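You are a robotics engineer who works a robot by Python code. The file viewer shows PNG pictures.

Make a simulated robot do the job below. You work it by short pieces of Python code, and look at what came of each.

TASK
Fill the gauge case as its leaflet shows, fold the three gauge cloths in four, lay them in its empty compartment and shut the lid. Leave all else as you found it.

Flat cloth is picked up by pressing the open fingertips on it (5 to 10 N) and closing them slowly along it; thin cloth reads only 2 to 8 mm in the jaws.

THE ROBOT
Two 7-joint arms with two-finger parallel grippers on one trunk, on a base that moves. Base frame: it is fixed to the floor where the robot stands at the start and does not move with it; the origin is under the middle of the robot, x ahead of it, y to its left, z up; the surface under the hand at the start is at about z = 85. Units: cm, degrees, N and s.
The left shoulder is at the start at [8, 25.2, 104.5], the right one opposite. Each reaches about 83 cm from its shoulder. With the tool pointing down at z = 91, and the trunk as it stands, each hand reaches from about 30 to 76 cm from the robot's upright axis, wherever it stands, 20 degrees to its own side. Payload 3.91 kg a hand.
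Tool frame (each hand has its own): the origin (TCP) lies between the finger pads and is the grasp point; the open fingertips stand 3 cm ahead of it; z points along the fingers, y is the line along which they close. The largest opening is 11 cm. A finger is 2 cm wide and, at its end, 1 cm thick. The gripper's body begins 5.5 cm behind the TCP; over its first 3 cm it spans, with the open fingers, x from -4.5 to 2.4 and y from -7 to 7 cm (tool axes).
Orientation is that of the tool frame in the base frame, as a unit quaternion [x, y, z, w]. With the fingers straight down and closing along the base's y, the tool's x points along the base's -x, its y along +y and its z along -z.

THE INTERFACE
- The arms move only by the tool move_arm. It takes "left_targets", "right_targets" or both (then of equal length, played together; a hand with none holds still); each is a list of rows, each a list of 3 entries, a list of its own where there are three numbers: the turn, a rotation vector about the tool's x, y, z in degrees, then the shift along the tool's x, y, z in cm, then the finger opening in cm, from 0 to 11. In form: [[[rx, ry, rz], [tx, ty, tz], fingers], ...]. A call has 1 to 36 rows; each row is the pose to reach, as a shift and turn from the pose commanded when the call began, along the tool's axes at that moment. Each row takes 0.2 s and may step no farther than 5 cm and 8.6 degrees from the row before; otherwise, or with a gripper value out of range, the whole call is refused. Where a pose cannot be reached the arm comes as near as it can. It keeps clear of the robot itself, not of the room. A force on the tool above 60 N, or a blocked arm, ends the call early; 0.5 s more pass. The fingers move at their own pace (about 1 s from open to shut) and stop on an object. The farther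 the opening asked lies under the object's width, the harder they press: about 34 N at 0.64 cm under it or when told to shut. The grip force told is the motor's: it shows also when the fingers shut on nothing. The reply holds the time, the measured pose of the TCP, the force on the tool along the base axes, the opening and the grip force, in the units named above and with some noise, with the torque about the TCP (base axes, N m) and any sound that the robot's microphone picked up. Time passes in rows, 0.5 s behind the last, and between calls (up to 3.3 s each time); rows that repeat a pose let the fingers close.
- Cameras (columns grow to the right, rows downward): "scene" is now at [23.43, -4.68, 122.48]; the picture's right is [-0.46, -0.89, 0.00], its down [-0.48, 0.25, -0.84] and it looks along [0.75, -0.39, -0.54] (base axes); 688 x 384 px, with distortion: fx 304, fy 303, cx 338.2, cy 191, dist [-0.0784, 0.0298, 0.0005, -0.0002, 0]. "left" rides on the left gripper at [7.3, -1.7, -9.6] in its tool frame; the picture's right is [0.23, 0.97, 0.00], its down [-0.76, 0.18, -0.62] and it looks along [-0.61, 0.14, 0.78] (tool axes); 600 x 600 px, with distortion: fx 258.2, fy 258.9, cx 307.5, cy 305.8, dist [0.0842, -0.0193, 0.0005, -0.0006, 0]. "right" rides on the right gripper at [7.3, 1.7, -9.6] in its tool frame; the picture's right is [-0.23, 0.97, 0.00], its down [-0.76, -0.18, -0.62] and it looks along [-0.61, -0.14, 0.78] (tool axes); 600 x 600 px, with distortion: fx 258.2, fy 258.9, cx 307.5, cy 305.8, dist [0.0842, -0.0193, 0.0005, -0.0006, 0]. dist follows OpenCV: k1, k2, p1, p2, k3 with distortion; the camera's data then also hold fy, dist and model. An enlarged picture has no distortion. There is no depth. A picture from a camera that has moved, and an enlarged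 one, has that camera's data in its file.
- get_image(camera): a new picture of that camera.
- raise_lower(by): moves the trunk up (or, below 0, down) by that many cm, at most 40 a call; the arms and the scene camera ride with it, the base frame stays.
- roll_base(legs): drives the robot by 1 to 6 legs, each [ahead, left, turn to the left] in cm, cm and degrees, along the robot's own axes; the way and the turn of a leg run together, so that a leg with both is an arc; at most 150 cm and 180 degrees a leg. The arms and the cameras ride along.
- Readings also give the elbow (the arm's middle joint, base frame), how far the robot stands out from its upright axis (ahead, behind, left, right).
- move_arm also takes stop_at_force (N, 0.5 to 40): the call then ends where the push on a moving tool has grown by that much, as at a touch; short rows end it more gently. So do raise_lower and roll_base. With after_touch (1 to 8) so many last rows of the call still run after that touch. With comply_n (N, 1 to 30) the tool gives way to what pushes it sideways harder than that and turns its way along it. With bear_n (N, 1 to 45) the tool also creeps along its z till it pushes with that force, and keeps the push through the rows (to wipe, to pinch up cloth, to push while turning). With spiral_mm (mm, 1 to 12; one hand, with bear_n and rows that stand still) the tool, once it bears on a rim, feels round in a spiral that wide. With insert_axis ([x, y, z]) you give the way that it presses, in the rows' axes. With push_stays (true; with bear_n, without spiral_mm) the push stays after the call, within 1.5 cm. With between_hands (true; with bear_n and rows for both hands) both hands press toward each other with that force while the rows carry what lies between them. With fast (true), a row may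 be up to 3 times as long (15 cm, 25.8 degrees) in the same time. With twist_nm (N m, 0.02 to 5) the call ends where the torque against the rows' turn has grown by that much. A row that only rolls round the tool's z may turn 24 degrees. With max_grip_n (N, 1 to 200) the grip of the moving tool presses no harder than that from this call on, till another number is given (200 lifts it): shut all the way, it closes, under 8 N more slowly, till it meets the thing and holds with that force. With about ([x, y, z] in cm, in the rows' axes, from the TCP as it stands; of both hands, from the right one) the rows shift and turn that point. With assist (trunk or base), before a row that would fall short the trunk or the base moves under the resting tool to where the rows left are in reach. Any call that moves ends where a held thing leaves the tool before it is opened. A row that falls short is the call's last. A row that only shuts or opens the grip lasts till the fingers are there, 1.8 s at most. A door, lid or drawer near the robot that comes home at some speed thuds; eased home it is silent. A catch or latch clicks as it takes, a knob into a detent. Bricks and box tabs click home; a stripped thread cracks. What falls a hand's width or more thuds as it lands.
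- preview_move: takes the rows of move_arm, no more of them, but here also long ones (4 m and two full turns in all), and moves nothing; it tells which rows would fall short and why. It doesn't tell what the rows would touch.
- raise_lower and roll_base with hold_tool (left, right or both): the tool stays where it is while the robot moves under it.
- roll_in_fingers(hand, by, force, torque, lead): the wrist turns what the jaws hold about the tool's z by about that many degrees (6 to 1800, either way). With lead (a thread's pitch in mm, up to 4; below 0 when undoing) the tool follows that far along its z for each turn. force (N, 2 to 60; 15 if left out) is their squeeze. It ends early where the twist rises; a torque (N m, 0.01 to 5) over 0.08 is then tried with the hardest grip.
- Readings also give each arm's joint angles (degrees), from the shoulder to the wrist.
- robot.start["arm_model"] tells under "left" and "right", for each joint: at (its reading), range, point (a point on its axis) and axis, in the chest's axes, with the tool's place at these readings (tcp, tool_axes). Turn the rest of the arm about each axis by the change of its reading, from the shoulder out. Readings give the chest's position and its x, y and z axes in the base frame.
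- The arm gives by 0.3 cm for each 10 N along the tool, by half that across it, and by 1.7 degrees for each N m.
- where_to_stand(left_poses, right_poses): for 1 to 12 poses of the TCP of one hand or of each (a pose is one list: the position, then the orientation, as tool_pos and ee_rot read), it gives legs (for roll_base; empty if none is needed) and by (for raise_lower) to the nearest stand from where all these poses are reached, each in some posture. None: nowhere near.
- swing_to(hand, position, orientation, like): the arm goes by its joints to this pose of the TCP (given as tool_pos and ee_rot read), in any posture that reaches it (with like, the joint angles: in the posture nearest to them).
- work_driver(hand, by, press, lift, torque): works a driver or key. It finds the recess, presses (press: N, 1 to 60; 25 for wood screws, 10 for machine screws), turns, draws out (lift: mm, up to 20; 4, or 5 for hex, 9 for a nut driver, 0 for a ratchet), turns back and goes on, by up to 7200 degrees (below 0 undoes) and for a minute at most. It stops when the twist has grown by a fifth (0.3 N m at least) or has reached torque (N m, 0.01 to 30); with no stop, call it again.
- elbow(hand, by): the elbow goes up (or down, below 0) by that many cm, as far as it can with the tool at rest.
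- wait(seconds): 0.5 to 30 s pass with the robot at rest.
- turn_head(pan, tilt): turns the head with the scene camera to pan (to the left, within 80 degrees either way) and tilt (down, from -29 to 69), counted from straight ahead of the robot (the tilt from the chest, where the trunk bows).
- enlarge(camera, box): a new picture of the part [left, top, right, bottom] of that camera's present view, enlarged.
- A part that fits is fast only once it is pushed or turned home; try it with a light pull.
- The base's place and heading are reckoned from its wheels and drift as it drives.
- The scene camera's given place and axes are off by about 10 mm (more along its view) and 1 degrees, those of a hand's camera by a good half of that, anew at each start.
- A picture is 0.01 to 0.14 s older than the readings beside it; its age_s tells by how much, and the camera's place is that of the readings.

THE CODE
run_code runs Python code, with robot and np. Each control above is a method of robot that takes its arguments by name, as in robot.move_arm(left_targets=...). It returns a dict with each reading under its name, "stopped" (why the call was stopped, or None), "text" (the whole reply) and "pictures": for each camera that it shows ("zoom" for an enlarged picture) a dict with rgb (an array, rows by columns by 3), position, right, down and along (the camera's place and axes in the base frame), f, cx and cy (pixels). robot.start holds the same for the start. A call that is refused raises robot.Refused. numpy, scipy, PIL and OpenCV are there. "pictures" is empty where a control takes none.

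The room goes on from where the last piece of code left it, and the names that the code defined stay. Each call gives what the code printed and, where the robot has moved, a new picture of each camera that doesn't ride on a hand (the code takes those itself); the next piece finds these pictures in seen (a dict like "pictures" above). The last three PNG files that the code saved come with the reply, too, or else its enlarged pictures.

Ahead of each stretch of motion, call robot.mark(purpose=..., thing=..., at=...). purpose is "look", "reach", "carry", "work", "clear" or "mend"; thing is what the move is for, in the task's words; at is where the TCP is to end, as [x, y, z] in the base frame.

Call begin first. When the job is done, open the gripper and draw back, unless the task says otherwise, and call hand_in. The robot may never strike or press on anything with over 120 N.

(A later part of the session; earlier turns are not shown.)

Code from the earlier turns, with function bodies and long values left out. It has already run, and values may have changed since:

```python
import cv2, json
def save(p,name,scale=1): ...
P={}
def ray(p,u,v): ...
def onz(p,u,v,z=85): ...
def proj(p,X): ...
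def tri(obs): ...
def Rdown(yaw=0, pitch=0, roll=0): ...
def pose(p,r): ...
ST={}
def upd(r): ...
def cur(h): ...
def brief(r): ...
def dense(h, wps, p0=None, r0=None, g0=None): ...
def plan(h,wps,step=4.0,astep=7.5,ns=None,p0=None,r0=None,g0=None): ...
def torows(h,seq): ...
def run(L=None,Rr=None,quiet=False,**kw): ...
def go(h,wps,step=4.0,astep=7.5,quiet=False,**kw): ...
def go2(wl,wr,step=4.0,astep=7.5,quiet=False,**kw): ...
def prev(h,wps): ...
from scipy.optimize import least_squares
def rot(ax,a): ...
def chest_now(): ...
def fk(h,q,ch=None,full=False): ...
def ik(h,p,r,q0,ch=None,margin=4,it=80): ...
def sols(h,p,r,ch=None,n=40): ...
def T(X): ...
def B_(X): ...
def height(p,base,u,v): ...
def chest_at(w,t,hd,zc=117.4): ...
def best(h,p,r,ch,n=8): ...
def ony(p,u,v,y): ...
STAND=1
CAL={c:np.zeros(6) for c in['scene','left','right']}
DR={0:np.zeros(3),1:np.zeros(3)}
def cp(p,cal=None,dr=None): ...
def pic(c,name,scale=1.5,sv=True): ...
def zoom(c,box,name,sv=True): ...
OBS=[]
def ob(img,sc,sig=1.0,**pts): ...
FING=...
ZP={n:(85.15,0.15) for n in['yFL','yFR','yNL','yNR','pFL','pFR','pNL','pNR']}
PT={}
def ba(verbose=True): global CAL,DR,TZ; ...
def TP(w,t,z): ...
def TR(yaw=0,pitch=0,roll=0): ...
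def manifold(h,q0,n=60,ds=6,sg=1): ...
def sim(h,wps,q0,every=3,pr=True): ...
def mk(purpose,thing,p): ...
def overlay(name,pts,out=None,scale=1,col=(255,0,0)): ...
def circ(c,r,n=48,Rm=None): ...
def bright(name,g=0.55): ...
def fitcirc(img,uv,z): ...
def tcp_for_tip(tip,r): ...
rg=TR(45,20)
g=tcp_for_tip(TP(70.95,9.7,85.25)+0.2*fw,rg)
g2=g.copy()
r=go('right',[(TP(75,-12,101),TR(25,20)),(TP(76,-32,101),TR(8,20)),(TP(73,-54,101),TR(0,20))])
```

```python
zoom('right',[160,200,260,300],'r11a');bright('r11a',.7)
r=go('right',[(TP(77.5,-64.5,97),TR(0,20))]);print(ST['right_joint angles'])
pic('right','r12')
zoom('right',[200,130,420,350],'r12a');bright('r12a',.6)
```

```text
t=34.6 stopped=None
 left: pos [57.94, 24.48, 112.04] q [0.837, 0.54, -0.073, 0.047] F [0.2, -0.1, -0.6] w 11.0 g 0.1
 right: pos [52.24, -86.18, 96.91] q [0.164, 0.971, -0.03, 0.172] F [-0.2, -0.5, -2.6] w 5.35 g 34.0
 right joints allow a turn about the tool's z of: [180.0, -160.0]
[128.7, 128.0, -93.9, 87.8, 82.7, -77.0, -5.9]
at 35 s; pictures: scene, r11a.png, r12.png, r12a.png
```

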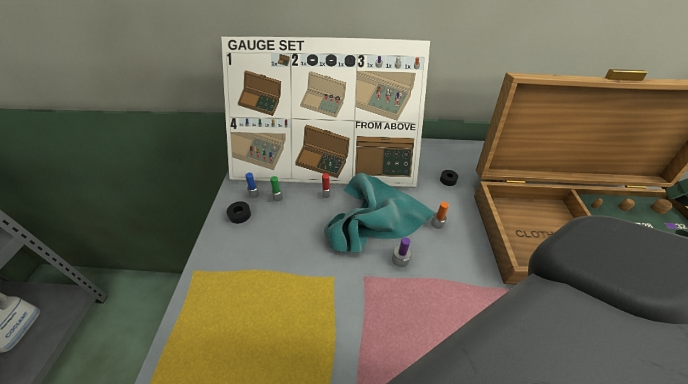

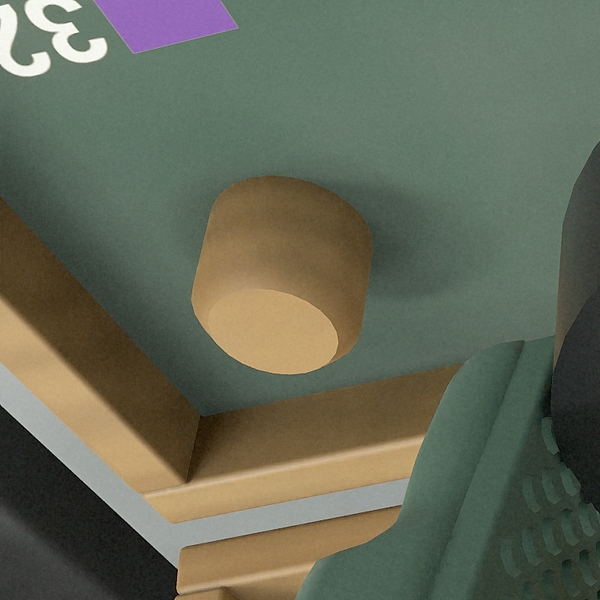

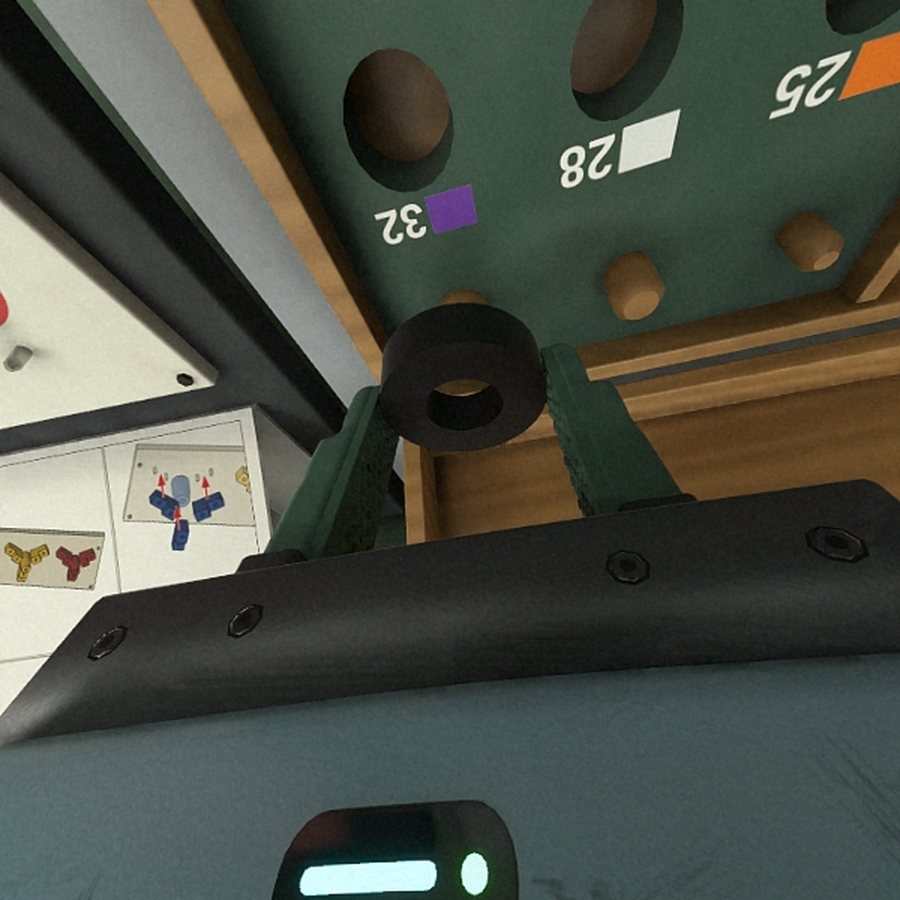

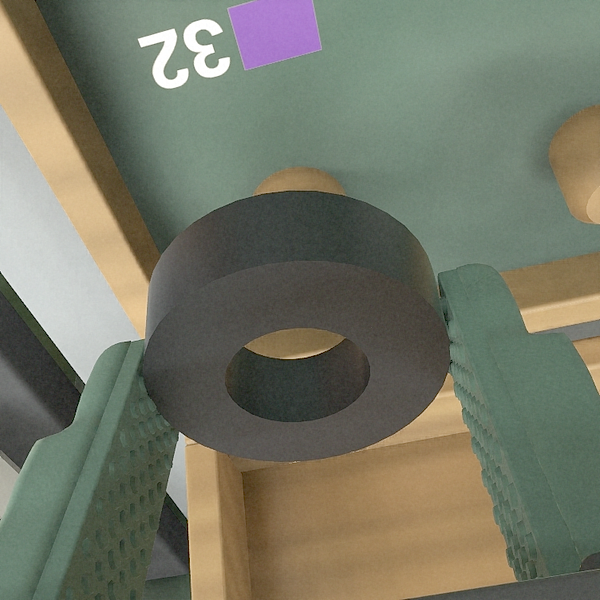

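```python
def subpix(img,u,v,win=3):
    g=cv2.cvtColor(P[img]['rgb'],cv2.COLOR_RGB2GRAY).astype(np.float32)
    g=P[img]['rgb'].max(2).astype(np.float32)
    c=np.array([[[u,v]]],np.float32);cv2.cornerSubPix(g,c,(win,win),(-1,-1),(3,40,0.001));return c[0,0]
def obs_sp(img,sc,sig=0.4,**pts):
    for n,(u,v) in pts.items():
        u0,v0=(u+.5)/sc-.5,(v+.5)/sc-.5;a=subpix(img,u0,v0)
        if np.hypot(a[0]-u0,a[1]-v0)>1.6: a=(u0,v0)
        OBS.append((img,n,float(a[0]),float(a[1]),sig))
obs_sp('r11',1.5,pu1=(259,291),pu2=(287,285),pu3=(299,306),pu4=(272,313),wh1=(372,261),wh2=(402,253),wh3=(410,277),wh4=(381,284),or1=(492,224),or4=(495,251),or2=(526,217),or3=(528,244))
obs_sp('r12',1.5,pu1=(424,195),pu2=(472,184),pu3=(477,222),pu4=(433,233),wh1=(623,126),wh2=(680,109),wh3=(672,157),wh4=(618,173),or1=(863,43),or4=(839,100))
ob('r10a',1,3,green=(313,446),blue=(408,480),red=(20,392),leafL=(440,447))
ba()
for n in ['pu1','pu2','pu3','pu4','wh1','wh2','wh3','wh4','or1','or4','rL','green','blue','red']: print(n,T(PT[n]))
```

```text
a4 rM:0.9 rL:2.4 leafL:0.4 blue:0.5 green:0.5 red:0.4
b4 rS:0.4 purple:1.0 orange:0.6 leafR:1.0 tealB:1.5 tealA:0.1
c4 cNLb:0.5
l1 tab:4.3 yNL:2.1 yFL:1.7
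l2 tab:1.5 yNL:1.4 yFL:0.7 yNR:0.3 pNL:1.6 rL:2.0
l5 tab:1.0 yNL:0.4 yFL:0.6 yNR:1.6 yFR:2.2 rM:2.1 leafL:0.9
left0 yNR:0.9 yNL:0.5 yFL:0.5 pNL:1.6 tab:1.2 rL:0.4
r10a green:0.4 blue:0.2 red:0.7 leafL:1.3
r11 pu1:1.7 pu2:0.7 pu3:0.8 pu4:0.0 wh1:0.8 wh2:0.6 wh3:0.6 wh4:0.1 or1:2.7 or4:0.7 or2:0.0 or3:0.0
r12 pu1:0.9 pu2:0.5 pu3:0.5 pu4:0.0 wh1:0.5 wh2:0.3 wh3:0.4 wh4:0.1 or1:1.0 or4:0.4
r5 pFL:0.3 yFR:0.9 rL:2.3
r6 yFL:1.7 tealA:0.1
r6a rL:0.7
r6b rM:0.8 green:0.4 blue:0.6 leafL:2.5
r7a rL:0.5
right0 pNR:0.1 pNL:4.1 pFL:1.2
rz5 purple:3.9 orange:0.1 red:0.3 leafR:0.9 tealB:0.3 pFL:0.6 yFR:0.7
rz5b rS:0.3 leafR:1.1 tealB:0.5
s1 yFL:0.3 yFR:0.9 pFL:1.0 pFR:0.5 pNR:0.5 cNLb:0.7 leafL:1.1 leafR:1.2 leafTL:0.4 leafTR:0.3
s3 tab:0.4 yNL:0.5 yNR:1.2 pNL:0.4 pFR:0.9
s4 tab:0.3 yNL:0.3 yNR:0.3 yFR:0.3 yFL:1.3 pNL:0.9 pNR:0.8 pFR:0.7 pFL:1.1 leafTL:0.6 leafTR:0.7
s5 yFL:0.5 yFR:0.9 pFL:0.4 rM:0.3 rL:0.9 leafTL:0.3 leafTR:0.2 leafL:1.4 leafR:0.6 blue:0.8 green:0.5
sz5 rS:0.5 purple:2.5 orange:0.4 red:0.6 leafR:1.2 tealA:0.1
fing rf1 [-1.15 -1.56]
fing rf1 [-0.56  0.11]
fing rf2 [0.99 0.29]
fing rf2 [-0.1   1.32]
fing l5 [ 3.47 -0.5 ]
fing l5 [3.91 0.86]
fing l5 [-0.82 -2.  ]
fing l5 [-1.95 -0.22]
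{'scene': array([-0.56,  0.05, -0.29, -0.96, -0.56, -0.57]), 'left': array([ 0.36,  0.51,  1.04,  0.6 , -0.5 ,  0.25]), 'right': array([ 0.  ,  0.18,  0.85, -1.15, -0.41,  0.11])} {0: array([-0.03,  0.06, -0.36]), 1: array([0., 0., 0.])} dz 0.011582100445236488
pu1 [ 75.08 -64.75  88.14]
pu2 [ 75.07 -63.08  88.32]
pu3 [ 76.19 -63.16  88.43]
pu4 [ 76.18 -64.72  88.47]
wh1 [ 74.78 -58.36  88.54]
wh2 [ 74.86 -56.71  88.35]
wh3 [ 76.08 -56.7   88.34]
wh4 [ 76.05 -58.31  88.4 ]
or1 [ 74.74 -52.11  88.28]
or4 [ 75.96 -52.11  88.33]
rL [71.14  9.78 86.42]
green [81.13 14.42 91.28]
blue [81.89 19.79 91.33]
red [82.44  4.16 91.13]
at 35 s; pictures: none, as the robot has not moved
```

```python
from scipy.ndimage import map_coordinates, gaussian_filter
def edges(img,X,srch=5,sm=0.8):
    p=cp(img);uv=proj(p,X);tg=np.roll(uv,-1,0)-np.roll(uv,1,0);tg[0]=uv[1]-uv[0];tg[-1]=uv[-1]-uv[-2]
    nm=np.stack([tg[:,1],-tg[:,0]],1);nm/=np.linalg.norm(nm,axis=1)[:,None]
    I=gaussian_filter(np.sqrt(P[img]['rgb'].astype(float)),(sm,sm,0));s=np.arange(-srch,srch+.01,.25);out=[]
    H,W=I.shape[:2]
    for a,n in zip(uv,nm):
        q=a+s[:,None]*n
        if q.min()<1 or q[:,0].max()>W-2 or q[:,1].max()>H-2: continue
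        pr=np.stack([map_coordinates(I[:,:,c],[q[:,1],q[:,0]],order=1) for c in range(3)],1)
        g=np.linalg.norm(np.gradient(pr,axis=0),axis=1);g=gaussian_filter(g,2);k=np.argmax(g)
        if 0<k<len(s)-1: out.append(q[k])
    return np.array(out)
def rfit(img,uv,z,r=None,c0=None):
    X=np.array([onz(cp(img),u,v,z) for u,v in uv])[:,:2]
    c0=X.mean(0) if c0 is None else c0[:2]
    f=(lambda x:np.linalg.norm(X-x[:2],axis=1)-(x[2] if r is None else r))
    s=least_squares(f,[*c0,1.3],loss='cauchy',f_scale=.03)
    return np.array([*s.x[:2],z]),(s.x[2] if r is None else r),np.median(np.abs(s.fun))
def hole(img,c,r,z,fixr=False,srch=5):
    c=np.array([c[0],c[1],z])
    for k in range(3):
        uv=edges(img,circ(c,r,60),srch if k==0 else 3);c,r,e=rfit(img,uv,z,r if fixr else None,c)
    return c,r,e
ZF=88.35;HO={};dr_=[]
for n,(u,v),d in [(32,(227,255),3.2),(28,(352,224),2.8),(25,(483,189),2.5),(22,(82,105),2.2),(20,(202,66),2.0),(18,(333,26),1.8)]:
    c,r_,e=hole('r11',onz(cp('r11'),u/1.5,v/1.5,ZF),d/2+.1,ZF);HO[n]=c;print(n,T(c),round(r_,3),round(e,3));dr_.append(circ(c,r_))
for n in(32,28):
    c,r_,e=hole('r12',HO[n],n/20+.1,ZF,srch=7);print('r12',n,T(c),round(r_,3),round(e,3))
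# big peg
cb,rb,e=rfit('r11a',[(211,208),(230,186),(270,175),(320,186),(355,210),(373,245)],ZF);print('peg base',T(cb),rb,e)
top=[(208,320),(222,297),(258,288),(305,300),(338,343),(322,367),(290,374),(240,362)]
for z in(90.2,90.5,90.8): 
    c,r_,e=rfit('r11a',top,z);print('top',T(c),r_,e)
cb2,rb2,e=rfit('r12a',[(255,195),(268,176),(301,167),(333,176),(349,195)],ZF,r=rb,c0=cb);print('peg base r12',T(cb2),e)
# held ring
p,rr_=cur('right')
rt=[(298,261),(145,372),(450,360),(290,461),(190,296),(410,290),(190,437),(400,430)];ri=[(298,328),(224,380),(370,370),(295,422)]
for dz in(-2.0,-1.8,-1.6):
    c,r_,e=rfit('r12a',rt,p[2]+dz);c2,r2,e2=rfit('r12a',ri,p[2]+dz);print(dz,T(c),round(r_,3),round(e,3),T(c2),round(r2,3),'in tool',rr_.inv().apply(c-p))
overlay('r11',dr_,scale=1.5)
```

```text
32 [ 73.11 -64.88  88.35] 1.614 0.013
28 [ 73.12 -58.45  88.35] 1.42 0.01
25 [ 73.14 -52.32  88.35] 1.279 0.002
22 [ 67.36 -65.65  88.35] 1.11 0.01
20 [ 67.36 -60.95  88.35] 1.013 0.001
18 [ 67.37 -56.25  88.35] 0.913 0.002
r12 32 [ 73.15 -64.9   88.35] 1.61 0.011
r12 28 [ 73.16 -58.51  88.35] 1.417 0.009
peg base [ 80.01 -64.5   88.35] 1.233265663311571 0.006150056828379991
top [ 80.21 -64.68  90.2 ] 0.9721075424116334 0.008026462169481219
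top [ 79.92 -64.47  90.5 ] 0.9551201028905256 0.007952923209403329
top [ 79.64 -64.26  90.8 ] 0.9381339619391829 0.007876647149735683
peg base r12 [ 80.01 -64.38  88.35] 0.013102396074287537
-2.0 [ 78.34 -64.57  94.91] 2.766 0.018 [ 78.29 -64.59  94.91] 1.344 in tool [-0.15 -0.08  2.18]
-1.8 [ 78.09 -64.53  95.11] 2.698 0.017 [ 78.04 -64.55  95.11] 1.311 in tool [ 0.02 -0.04  1.91]
-1.6 [ 77.83 -64.49  95.31] 2.63 0.017 [ 77.79 -64.51  95.31] 1.278 in tool [ 0.19 -0.01  1.63]
at 35 s; pictures: r11.png
```

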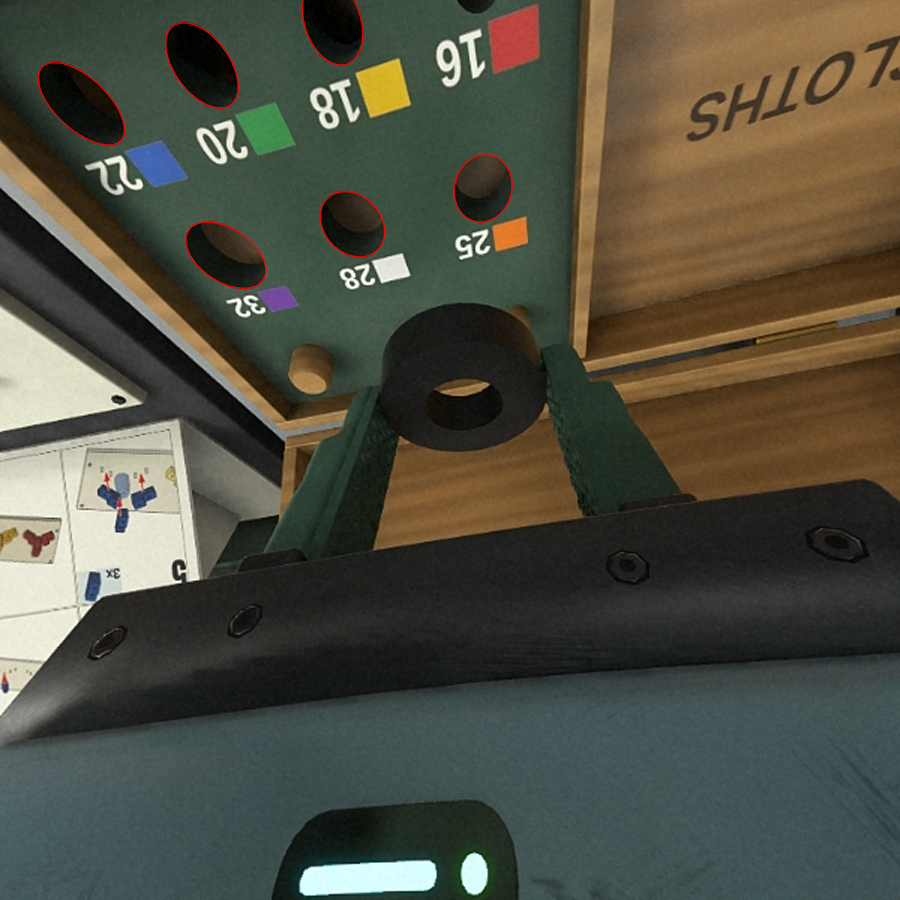

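```python
r0_=TR(0,20)
r=go('right',[(TP(79.35,-64.42,95.0),r0_,None,2),(TP(79.35,-64.42,94.2),r0_,None,1)],quiet=True)
zoom('right',[200,130,420,350],'r13a');bright('r13a',.6)
p,rr_=cur('right');print(T(p))
overlay('r13a',[circ(TP(80.0,-64.45,ZF),1.235),circ(TP(80.0,-64.45,90.45),.96)],out='r13o')
print(T(tri([(cp('r11a'),273,331)]*1+[(cp('r12a'),300,250)])[0]))
```

```text
[ 79.27 -64.42  94.24]
[ 79.65 -64.42  90.44]
at 35 s; pictures: scene, r13a.png, r13o.png
```

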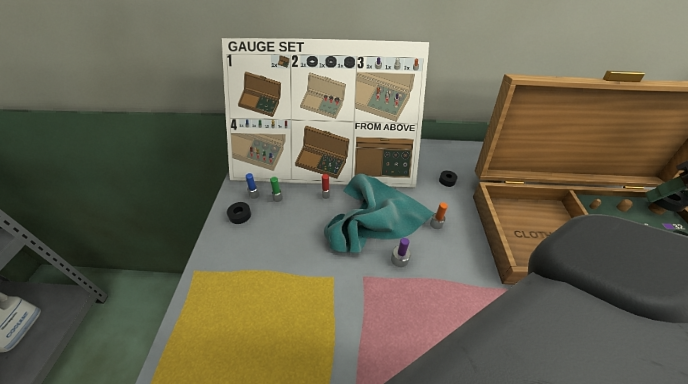

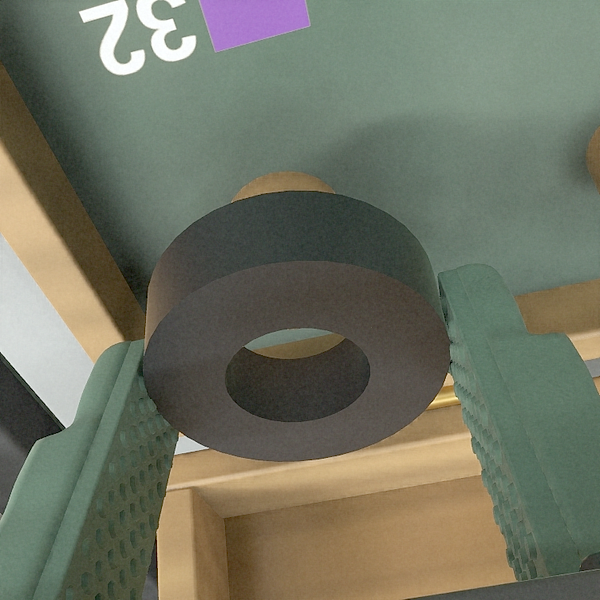

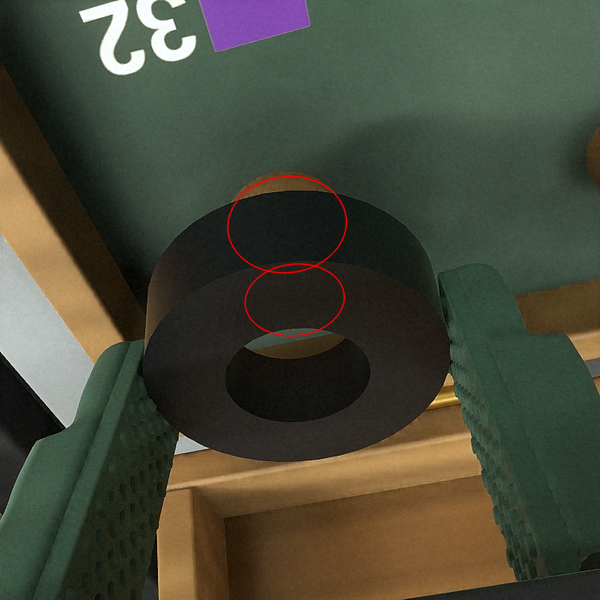

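```python
p,rr_=cur('right')
mk('carry','large ring gauge',TP(79.3,-64.45,91.7))
r=go('right',[(TP(79.3,-64.45,91.5),r0_,None,.45)],stop_at_force=8,comply_n=4)
print(T(cur('right')[0]),r['right_wrist_torque'])
zoom('right',[200,130,420,350],'r14a');bright('r14a',.6)
```

```text
t=37.2 stopped=None
 left: pos [57.91, 24.51, 112.02] q [0.837, 0.54, -0.073, 0.047] F [0.4, 0.0, -0.3] w 11.0 g 0.1
 right: pos [54.02, -86.76, 91.63] q [0.164, 0.971, -0.03, 0.174] F [0.3, -0.8, 0.4] w 5.35 g 33.2
 right joints allow a turn about the tool's z of: [180.0, -160.0]
[ 79.32 -64.45  91.63] [-0.03, -0.12, 0.02]
at 37 s; pictures: scene, r14a.png
```

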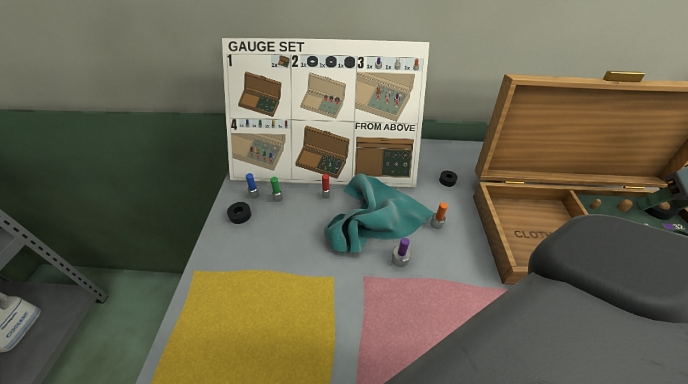

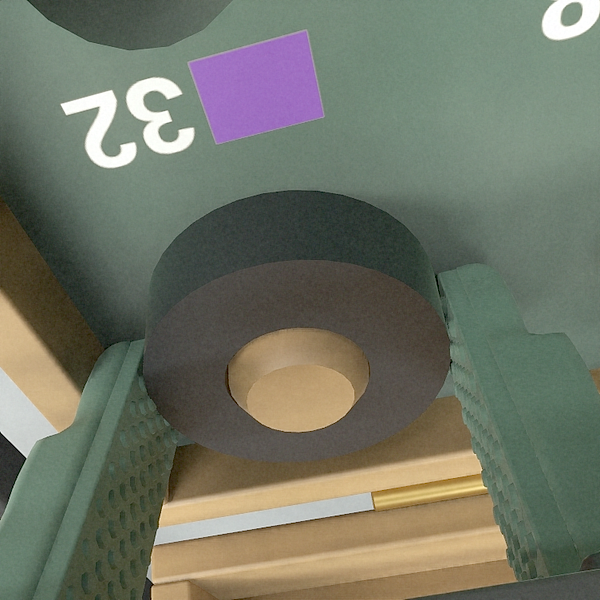

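```python
import inspect
ob('r14a',1,1.5,pu1=(188,62),pu2=(307,30),pu3=(325,117),pu4=(217,144))
ZP.update(rL=(86.55,.05),rM=(86.55,.05),rS=(86.55,.05))
_ls=least_squares
ZABS={'rL':(86.88,.05),'pu3':(88.33,.05)}
def ba(verbose=False):
    global CAL,DR,TZ
    names=sorted({o[1] for o in OBS});stands=[s for s in sorted({P[o[0]]['stand'] for o in OBS}) if s!=STAND]
    for n in names:
        if n not in PT:
            oo=[(cp(o[0]),o[2],o[3]) for o in OBS if o[1]==n]
            PT[n]=tri(oo)[0] if len(oo)>1 else onz(*oo[0],ZP.get(n,(86,))[0])
    cams=['scene','left','right']
    x0=np.r_[np.concatenate([CAL[c] for c in cams]),np.concatenate([DR.get(s,np.zeros(3)) for s in stands]),TZ,np.concatenate([PT[n] for n in names])]
    imgs=sorted({o[0] for o in OBS});idx={n:i for i,n in enumerate(names)}
    by={im:[o for o in OBS if o[0]==im] for im in imgs}
    def un(x):
        cal={c:x[6*i:6*i+6] for i,c in enumerate(cams)};dr={s:x[18+3*i:21+3*i] for i,s in enumerate(stands)};dr[STAND]=np.zeros(3)
        k=18+3*len(stands);return cal,dr,x[k],x[k+1:].reshape(-1,3)
    def res(x,rep=False):
        cal,dr,dz,X=un(x);out=[]
        for im in imgs:
            oo=by[im];uv=proj(cp(im,cal,dr),X[[idx[o[1]] for o in oo]])
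            e=(uv-np.array([[o[2],o[3]] for o in oo]))/np.array([o[4] for o in oo])[:,None];out.append(e.ravel())
            if rep: print(im,' '.join(f"{o[1]}:{np.linalg.norm(a):.1f}" for o,a in zip(oo,e)))
        for im,X0,u,v,sg in FING:
            tp,tr=P[im]['tool'];e=(proj(cp(im,cal,{-1:0}),tp+tr.apply(X0))[0]-[u,v])/sg;out.append(e)
            if rep: print('fing',im,e)
        out.append(cal['scene']/[1,1,1.5,1,1,1]);out+= [cal[c]/[.55,.55,.9,.6,.6,.6] for c in('left','right')]
        out+=[dr[s]/[1,1,1] for s in stands];out.append([dz/.5])
        out.append([(X[idx[n]][2]-dz-z)/sg for n,(z,sg) in ZP.items() if n in idx])
        out.append([(X[idx[n]][2]-z)/sg for n,(z,sg) in ZABS.items() if n in idx])
        return np.concatenate(out)
    s=least_squares(res,x0,loss='soft_l1',f_scale=1.5,max_nfev=30)
    CAL,DR,TZ,X=un(s.x)
    for n in names: PT[n]=X[idx[n]]
    if verbose: res(s.x,True)
    print(CAL,DR,'dz',TZ)
CAL1={k:v.copy() for k,v in CAL.items()}
ba()
for n in ['rL','rM','rS','green','blue','red','orange','purple','pu3']: print(n,T(PT[n]))
ZT=85.35
cM,rM,_=rfit('r6b',[(366,203),(400,137),(470,112),(540,120),(564,158),(520,216),(435,241),(385,230)],ZT+1.53);print('rM',T(cM),rM)
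cS,rS,_=rfit('rf1',[(357,130),(380,93),(415,81),(470,102),(495,150),(480,190),(440,205),(385,183)],ZT+1.53);print('rS',T(cS),rS)
for n,(u,v) in dict(p2=(639,300),p1=(825,254)).items(): print(n,T(onz(cp('r12'),u/1.5,v/1.5,90.43)))
print('p3',T(rfit('r11a',top,90.43)[0]))
```

```text
{'scene': array([-0.59, -0.01, -0.36, -1.09, -0.48, -0.54]), 'left': array([ 0.44,  0.51,  1.01,  0.59, -0.67,  0.28]), 'right': array([-0.02,  0.31,  0.86, -0.67, -0.32, -0.03])} {0: array([-0.07, -0.03, -0.31]), 1: array([0., 0., 0.])} dz 0.14168483411786975
rL [70.87  9.59 86.74]
rM [76.07 21.56 86.7 ]
rS [ 88.87 -23.3   86.69]
green [80.95 14.34 91.28]
blue [81.74 19.71 91.28]
red [82.2   4.08 91.19]
orange [ 75.79 -18.62  91.13]
purple [ 67.44 -10.77  91.  ]
pu3 [ 76.19 -63.18  88.34]
rM [76.01 21.39 86.88] 2.3654935259454897
rS [ 88.84 -23.2   86.88] 1.88058853768412
p2 [ 79.64 -57.56  90.43]
p1 [ 79.65 -51.49  90.43]
p3 [ 79.93 -64.48  90.43]
at 37 s; pictures: none, as the robot has not moved
```

```python
def fwd(yaw): return B_([np.cos(np.radians(yaw)),np.sin(np.radians(yaw)),0])
def ring_grasp(c,yaw,pit=20):
    r=TR(yaw,pit);g=tcp_for_tip(np.array([c[0],c[1],0])+0.3*fwd(yaw),r);g[2]=88.72;return g,r
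gM,rgM=ring_grasp(TP(76.0,21.45,0),30)
p,_=cur('right')
mk('clear','large ring gauge',p+[0,0,5])
go('right',[(p,r0_,6.0)],quiet=True)
w=[(p+[0,0,2.5],r0_,6.0,1.3),(TP(77.5,-62,98),r0_,6.0),(TP(76,-32,101),TR(8,20),6.8),(TP(75,0,100),TR(25,20)),(gM+[0,0,7],rgM),(gM+[0,0,3.5],rgM,None,2)]
print(prev('right',w))
mk('reach','middle ring gauge',gM)
r=go('right',w);print(ST['right_joint angles'])
zoom('right',[200,130,420,350],'r15a')
overlay('r15a',[circ(TP(76.0,21.45,86.88),2.36),circ(TP(76.0,21.45,85.35),2.36)])
```

```text
every row is in reach
t=44.3 stopped=None
 left: pos [57.92, 24.54, 112.0] q [0.837, 0.54, -0.073, 0.047] F [0.5, 0.0, -0.4] w 11.0 g 0.0
 right: pos [78.17, -4.58, 92.29] q [-0.094, 0.98, 0.016, 0.173] F [0.4, -0.1, 0.3] w 6.86 g 0.0
 right joints allow a turn about the tool's z of: [150.0, -240.0]
[113.1, 17.0, -100.3, 78.9, 72.0, -72.4, 71.2]
at 44 s; pictures: scene, r15a.png
```

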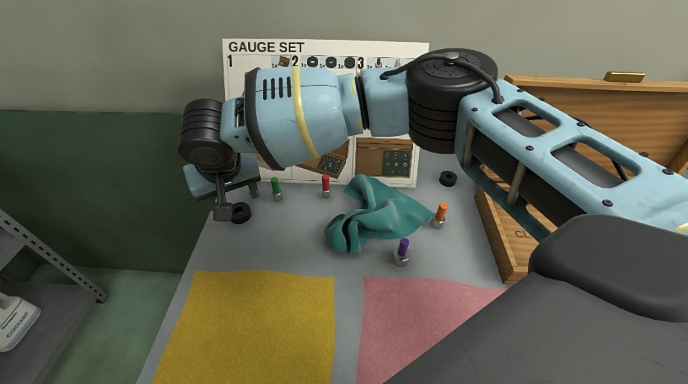

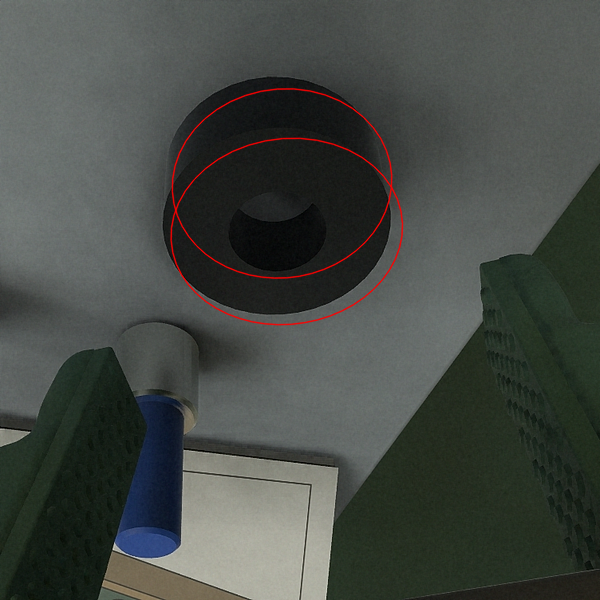

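```python
ob('r15a',1,2,rM=(278,232),blue=(150,543),leafL=(339,467))
pts=[(163,226),(391,216),(270,314),(190,283),(360,280),(277,128)]
for z in(86.7,86.88): c,r_,e=rfit('r15a',pts,z);print(T(c),r_,e)
gM,rgM=ring_grasp(c,30)
r=go('right',[(gM+[0,0,1.0],rgM,None,1.5),(gM,rgM,None,.5)],stop_at_force=5)
zoom('right',[200,190,420,330],'r16a');bright('r16a',.45)
```

```text
[75.93 21.24 86.7 ] 2.3125293308013277 0.009586483964008075
[75.79 21.19 86.88] 2.2773336375522284 0.00948210218912493
t=46.0 stopped=None
 left: pos [57.92, 24.51, 112.01] q [0.837, 0.54, -0.073, 0.047] F [0.3, 0.0, -0.4] w 11.0 g 0.1
 right: pos [77.78, -4.84, 88.69] q [-0.093, 0.98, 0.016, 0.173] F [-0.1, -0.4, -0.3] w 6.86 g 0.1
 right joints allow a turn about the tool's z of: [150.0, -240.0]
at 46 s; pictures: scene, r16a.png
```

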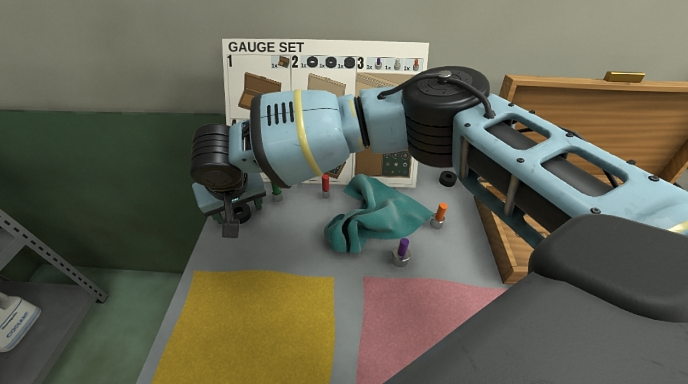

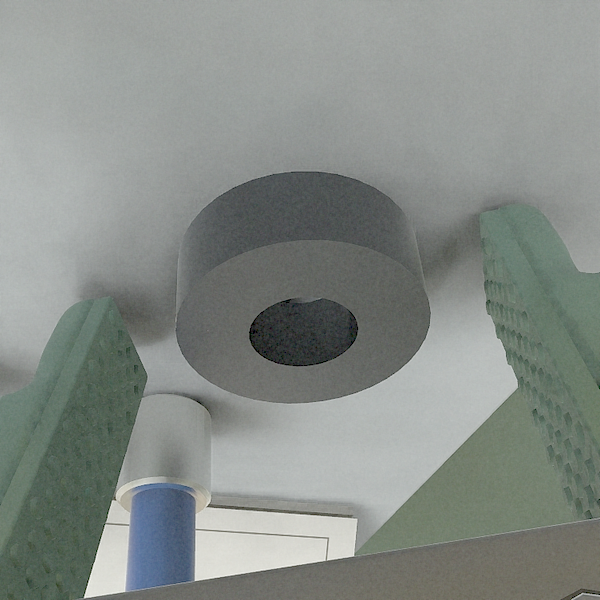

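```python
p,_=cur('right')
r=go('right',[(p,rgM,3.8)])
mk('carry','middle ring gauge',TP(79.1,-57.6,91.7))
r=go('right',[(p+[0,0,3],rgM,None,1.5),(TP(74,17,98),None),(TP(75,-5,100),TR(22,20)),(TP(76,-32,101),TR(8,20)),(TP(78,-51.5,97),TR(0,20))])
zoom('right',[130,110,420,330],'r17a');bright('r17a',.6)
pic('right','r17',sv=False)
```

```text
t=46.7 stopped=None
 left: pos [57.91, 24.51, 112.02] q [0.837, 0.54, -0.073, 0.047] F [0.4, 0.0, -0.4] w 11.0 g 0.0
 right: pos [77.81, -4.85, 88.69] q [-0.097, 0.981, 0.018, 0.169] F [0.1, -0.3, -0.1] w 4.5 g 25.5
 right joints allow a turn about the tool's z of: [150.0, -240.0]
t=52.0 stopped=None
 left: pos [57.92, 24.49, 112.03] q [0.837, 0.54, -0.073, 0.047] F [0.5, -0.1, -0.4] w 11.0 g 0.1
 right: pos [56.79, -74.11, 96.71] q [0.164, 0.971, -0.025, 0.172] F [-0.2, -0.3, -1.8] w 4.48 g 33.8
 right joints allow a turn about the tool's z of: [160.0, -190.0]
at 52 s; pictures: scene, r17a.png
```

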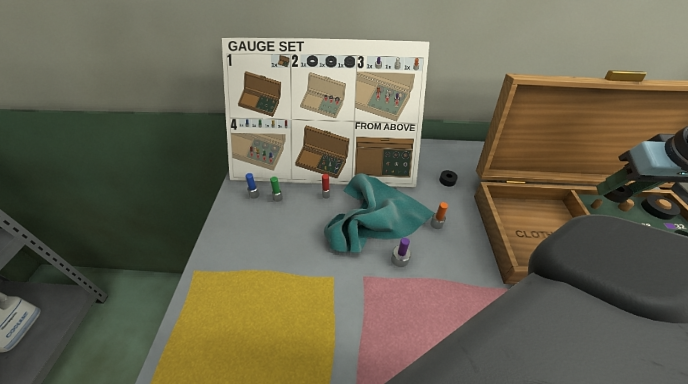

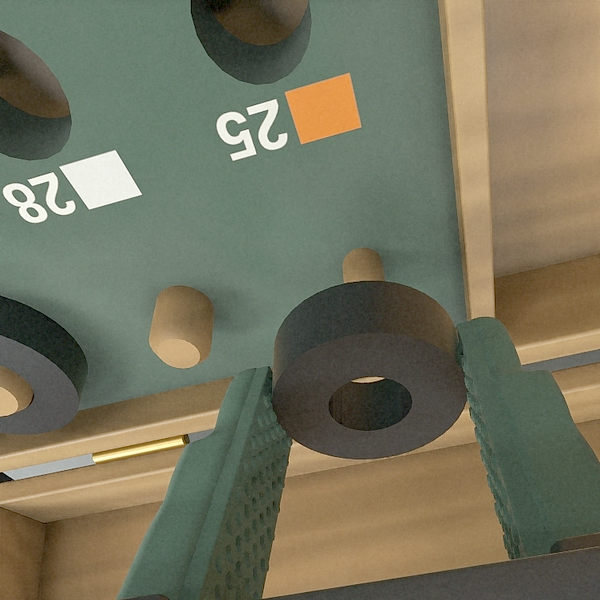

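```python
ob('r17a',1,1.2,wh1=(60,167),wh2=(115,150),wh3=(142,194),wh4=(88,210),or1=(285,92),or2=(350,73),or3=(361,127),or4=(301,144))
def held(img,pts,rad):
    p,rr_=P[img]['tool'];z=p[2]-1.8
    for _ in range(4):
        c,r_,e=rfit(img,pts,z);o=cp(img)['position'];z=o[2]+(z-o[2])*rad/r_
    c,r_,e=rfit(img,pts,z);return c,rr_.inv().apply(c-p),e
cL,tL,_=held('r12a',rt,2.7);p,rr_=P['r14a']['tool'];print('L seated centre',T(p+rr_.apply(tL)),tL,'peg3 top',T(rfit('r11a',top,90.43)[0]))
ptsM=[(272,402),(467,389),(368,334),(362,459),(300,356),(440,350),(300,441),(440,433)]
cM,tM,e=held('r17a',ptsM,2.265);print(T(cM),tM,e)
print('peg2 top',T(onz(cp('r17a'),179,353,90.43)),'base',T(rfit('r17a',[(156,300),(166,289),(182,286),(201,292),(213,308)],ZF)[0]),rfit('r17a',[(156,300),(166,289),(182,286),(201,292),(213,308)],ZF)[1])
print('peg1 base',T(rfit('r17a',[(343,265),(349,253),(362,248),(376,252),(383,265)],ZF)[0]))
print('tri p2',T(tri([(cp('r17a'),179,353),(cp('r12'),639/1.5,300/1.5)])[0]))
for n in(25,): print(n,[T(x) if np.ndim(x) else x for x in hole('r17',HO[n],n/20,ZF,srch=7)])
```

```text
L seated centre [ 79.94 -64.5   89.85] [ 0.04 -0.04  1.88] peg3 top [ 79.93 -64.48  90.43]
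[ 78.6  -51.64  94.95] [-0.13 -0.07  1.92] 0.017917793258634962
peg2 top [ 79.82 -57.61  90.43] base [ 79.88 -57.64  88.35] 0.9137606915957744
peg1 base [ 79.91 -51.56  88.35]
tri p2 [ 79.69 -57.56  90.47]
25 [array([ 73.08, -52.46,  88.35]), np.float64(1.2657800345348802), np.float64(0.006706367512011591)]
at 52 s; pictures: none, as the robot has not moved
```

```python
def place_xy(target,tin,r): 
    a=np.array(target)-r.apply(tin);return a
q=place_xy(TP(79.85,-57.62,89.85),tM,r0_);print(T(q))
go('right',[(q+[0,0,3.6],r0_,None,3),(q+[0,0,2.5],r0_,None,1.2)],quiet=True);print(T(cur('right')[0]))
r=go('right',[(q+[0,0,-.25],r0_,None,.45)],stop_at_force=8,comply_n=4);print(T(cur('right')[0]))
zoom('right',[200,130,420,350],'r18a');bright('r18a',.6)
```

```text
[ 79.07 -57.55  91.61]
[ 79.06 -57.44  94.15]
t=55.6 stopped=stopped in row 7 (right hand): the force on the tool changed by as much as was asked; the commanded pose now lies on the row's line, as far along as the tool got
 left: pos [57.9, 24.51, 112.01] q [0.837, 0.54, -0.073, 0.047] F [0.3, 0.1, -0.5] w 11.0 g 0.0
 right: pos [56.05, -80.21, 91.7] q [0.164, 0.971, -0.029, 0.173] F [-0.4, -1.0, -0.1] w 4.48 g 33.8
 right joints allow a turn about the tool's z of: [170.0, -180.0] | stopped in row 7 (right hand): the force on the tool changed by as much as was asked; the commanded pose now lies on the row's line, as far along as the tool got
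[ 79.11 -57.59  91.7 ]
at 56 s; pictures: scene, r18a.png
```

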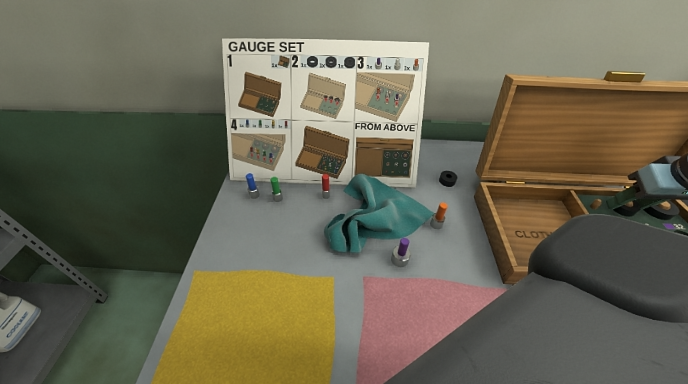

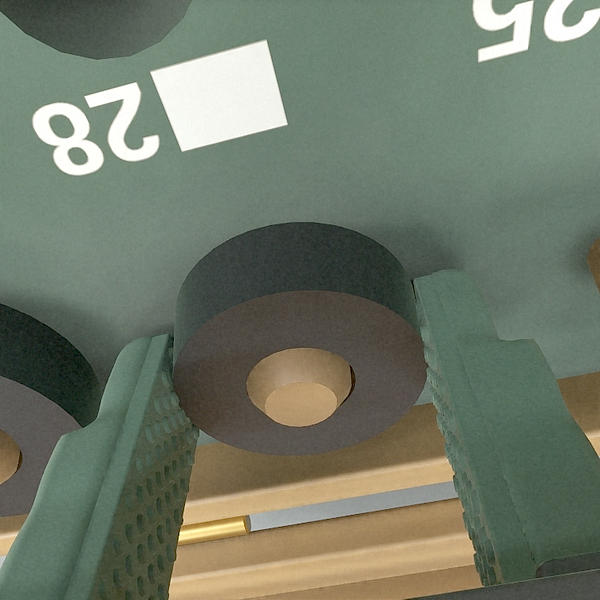

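```python
p,_=cur('right')
mk('clear','middle ring gauge',TP(76,-50,99))
go('right',[(p,r0_,5.0)],quiet=True)
r=go('right',[(p+[0,0,2.5],r0_,5.0,1.3),(TP(77,-54,98),r0_,5.0),(TP(77,-36,100),TR(0,20),5.6),(TP(77,-21,99),TR(-15,20),5.6)])
pic('right','r19');pic('scene','s19',2)
```

```text
t=59.2 stopped=None
 left: pos [57.93, 24.51, 112.01] q [0.838, 0.539, -0.073, 0.047] F [0.4, 0.0, -0.6] w 11.0 g 0.0
 right: pos [65.91, -44.91, 98.96] q [0.289, 0.942, -0.054, 0.163] F [-0.4, -0.7, 0.1] w 5.58 g 0.1
 right joints allow a turn about the tool's z of: [70.0, -260.0]
at 59 s; pictures: scene, r19.png, s19.png
```

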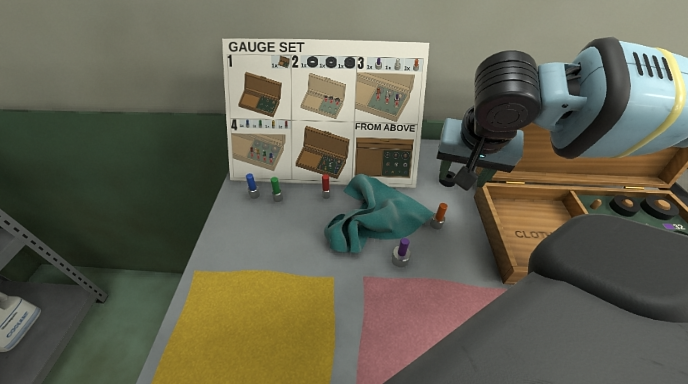

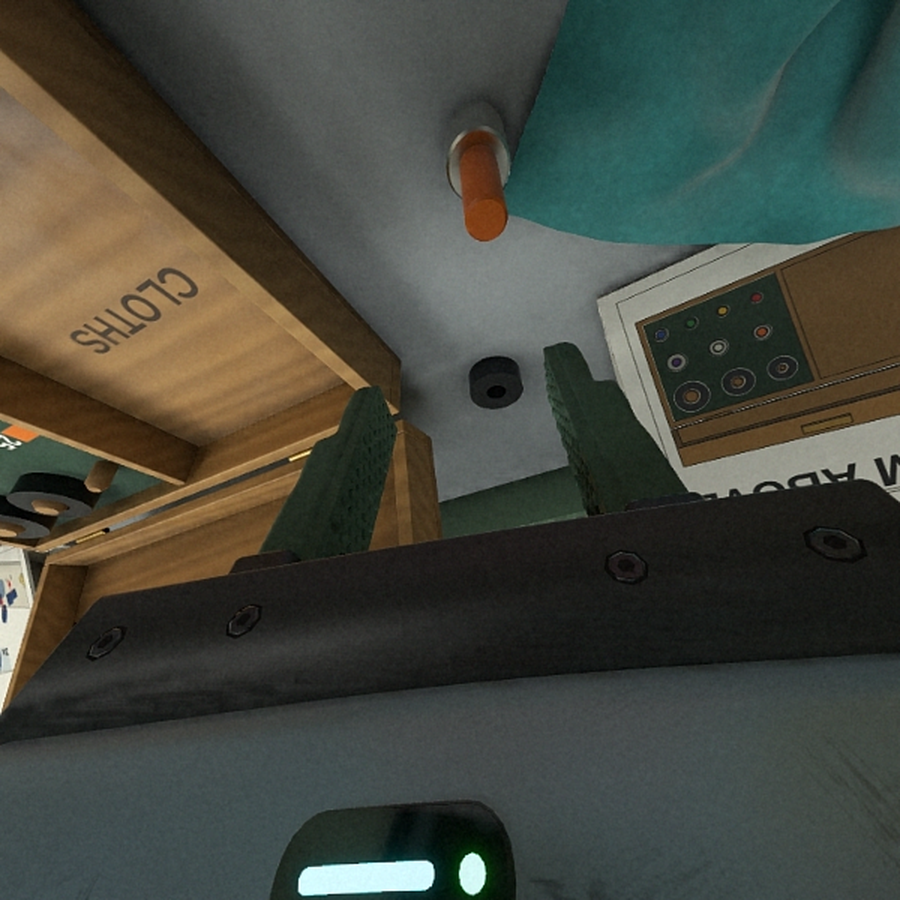

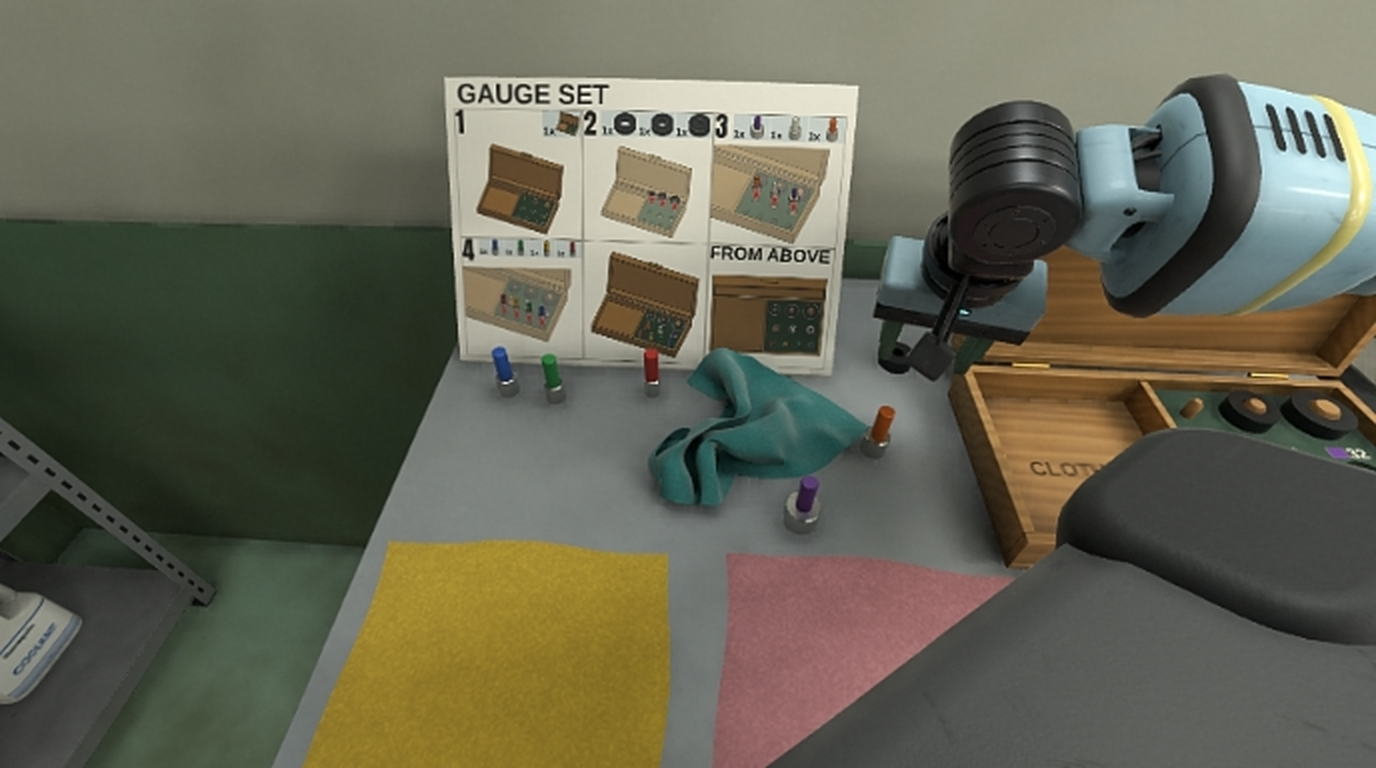

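```python
zoom('right',[240,180,440,380],'r19a');bright('r19a',.6)
zoom('scene',[420,100,560,200],'s19a');bright('s19a',.7)
zoom('left',[380,200,560,380],'z1')
print('lid top front-left',T(tri([(cp('s1'),872/2,125/2),(cp('s4'),786/2,54/2),(cp('s5'),1008/2,151/2)])[0]))
```

```text
lid top front-left [ 91.28 -28.03 109.87]
at 59 s; pictures: r19a.png, s19a.png, z1.png
```

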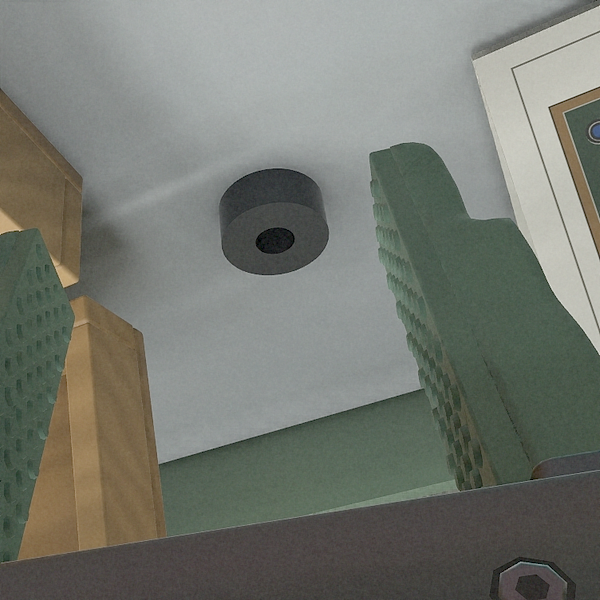

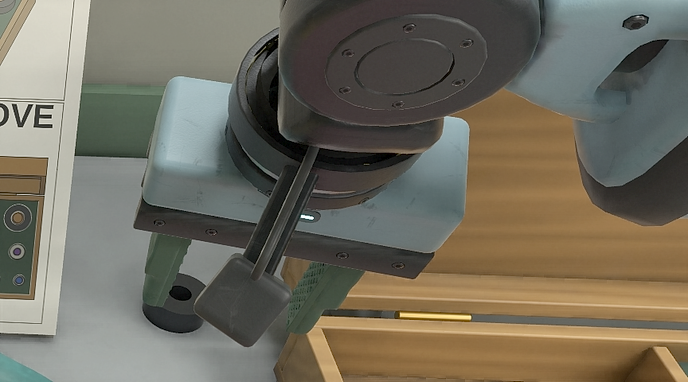

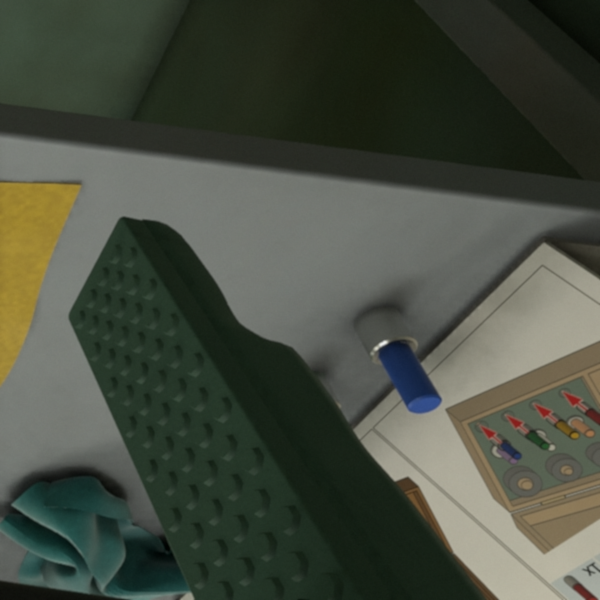

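```python
def ontool(img,u,v,h_pose,axis,val):
    o,d=ray(cp(img),u,v);p,r=h_pose;o=r.inv().apply(o-p);d=r.inv().apply(d);return o+d*(val-o[axis])/d[axis]
tp=cur('right')
print('rail',ontool('s19a',133,227,tp,2,-5.5),ontool('s19a',421,280,tp,2,-5.5))
print('blue top',[ontool('s19a',u,v,tp,2,-10.8) for u,v in[(143,190),(172,76),(469,122),(455,240)]])
print('cam',[ontool('s19a',u,v,tp,2,-10.5) for u,v in[(193,305),(247,349),(291,294),(240,253)]])
print('tips',ontool('s19a',152,306,tp,2,3),ontool('s19a',296,334,tp,2,3))
def ont(img,u,v,t):
    o,d=ray(cp(img),u,v);o=T(o);d=T(d);return o+d*(t-o[1])/d[1]
print('case back-left bottom',T(onz(cp('r19a'),83,178,ZT)),'leaf',T(onz(cp('r19a'),472,59,ZT+.1)),ont('r19a',550,280,-15.7))
print('lid',[ont('r19a',u,v,-28.1) for u,v in[(80,284),(80,297),(144,333),(165,535),(110,545)]])
cS,rS,e=rfit('r19a',[(221,243),(329,233),(275,203),(270,275),(238,213),(315,261)],86.88);print(T(cS),rS)
print('orange',T(onz(cp('r19'),486/1.5,220/1.5,91.3)))
```

```text
rail [ 2.21  5.85 -5.5 ] [ 2.07 -5.42 -5.5 ]
blue top [array([  3.92,   6.13, -10.8 ]), array([ -1.56,   5.92, -10.8 ]), array([ -1.68,  -4.78, -10.8 ]), array([  3.58,  -4.61, -10.8 ])]
cam [array([  8.14,   3.63, -10.5 ]), array([  9.42,   1.61, -10.5 ]), array([  6.89,   0.44, -10.5 ]), array([  5.63,   2.34, -10.5 ])]
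tips [1.02 3.64 3.  ] [ 0.91 -3.05  3.  ]
case back-left bottom [ 84.19 -28.62  85.35] leaf [ 86.17 -15.93  85.45] [ 91.77 -15.7   90.18]
lid [array([ 83.43, -28.1 ,  90.63]), array([ 83.44, -28.1 ,  91.1 ]), array([ 87.06, -28.1 ,  90.28]), array([ 87.91, -28.1 ,  97.06]), array([ 84.97, -28.1 ,  98.19])]
[ 88.96 -23.75  86.88] 1.9145313061864155
orange [ 75.75 -19.    91.3 ]
at 59 s; pictures: none, as the robot has not moved
```

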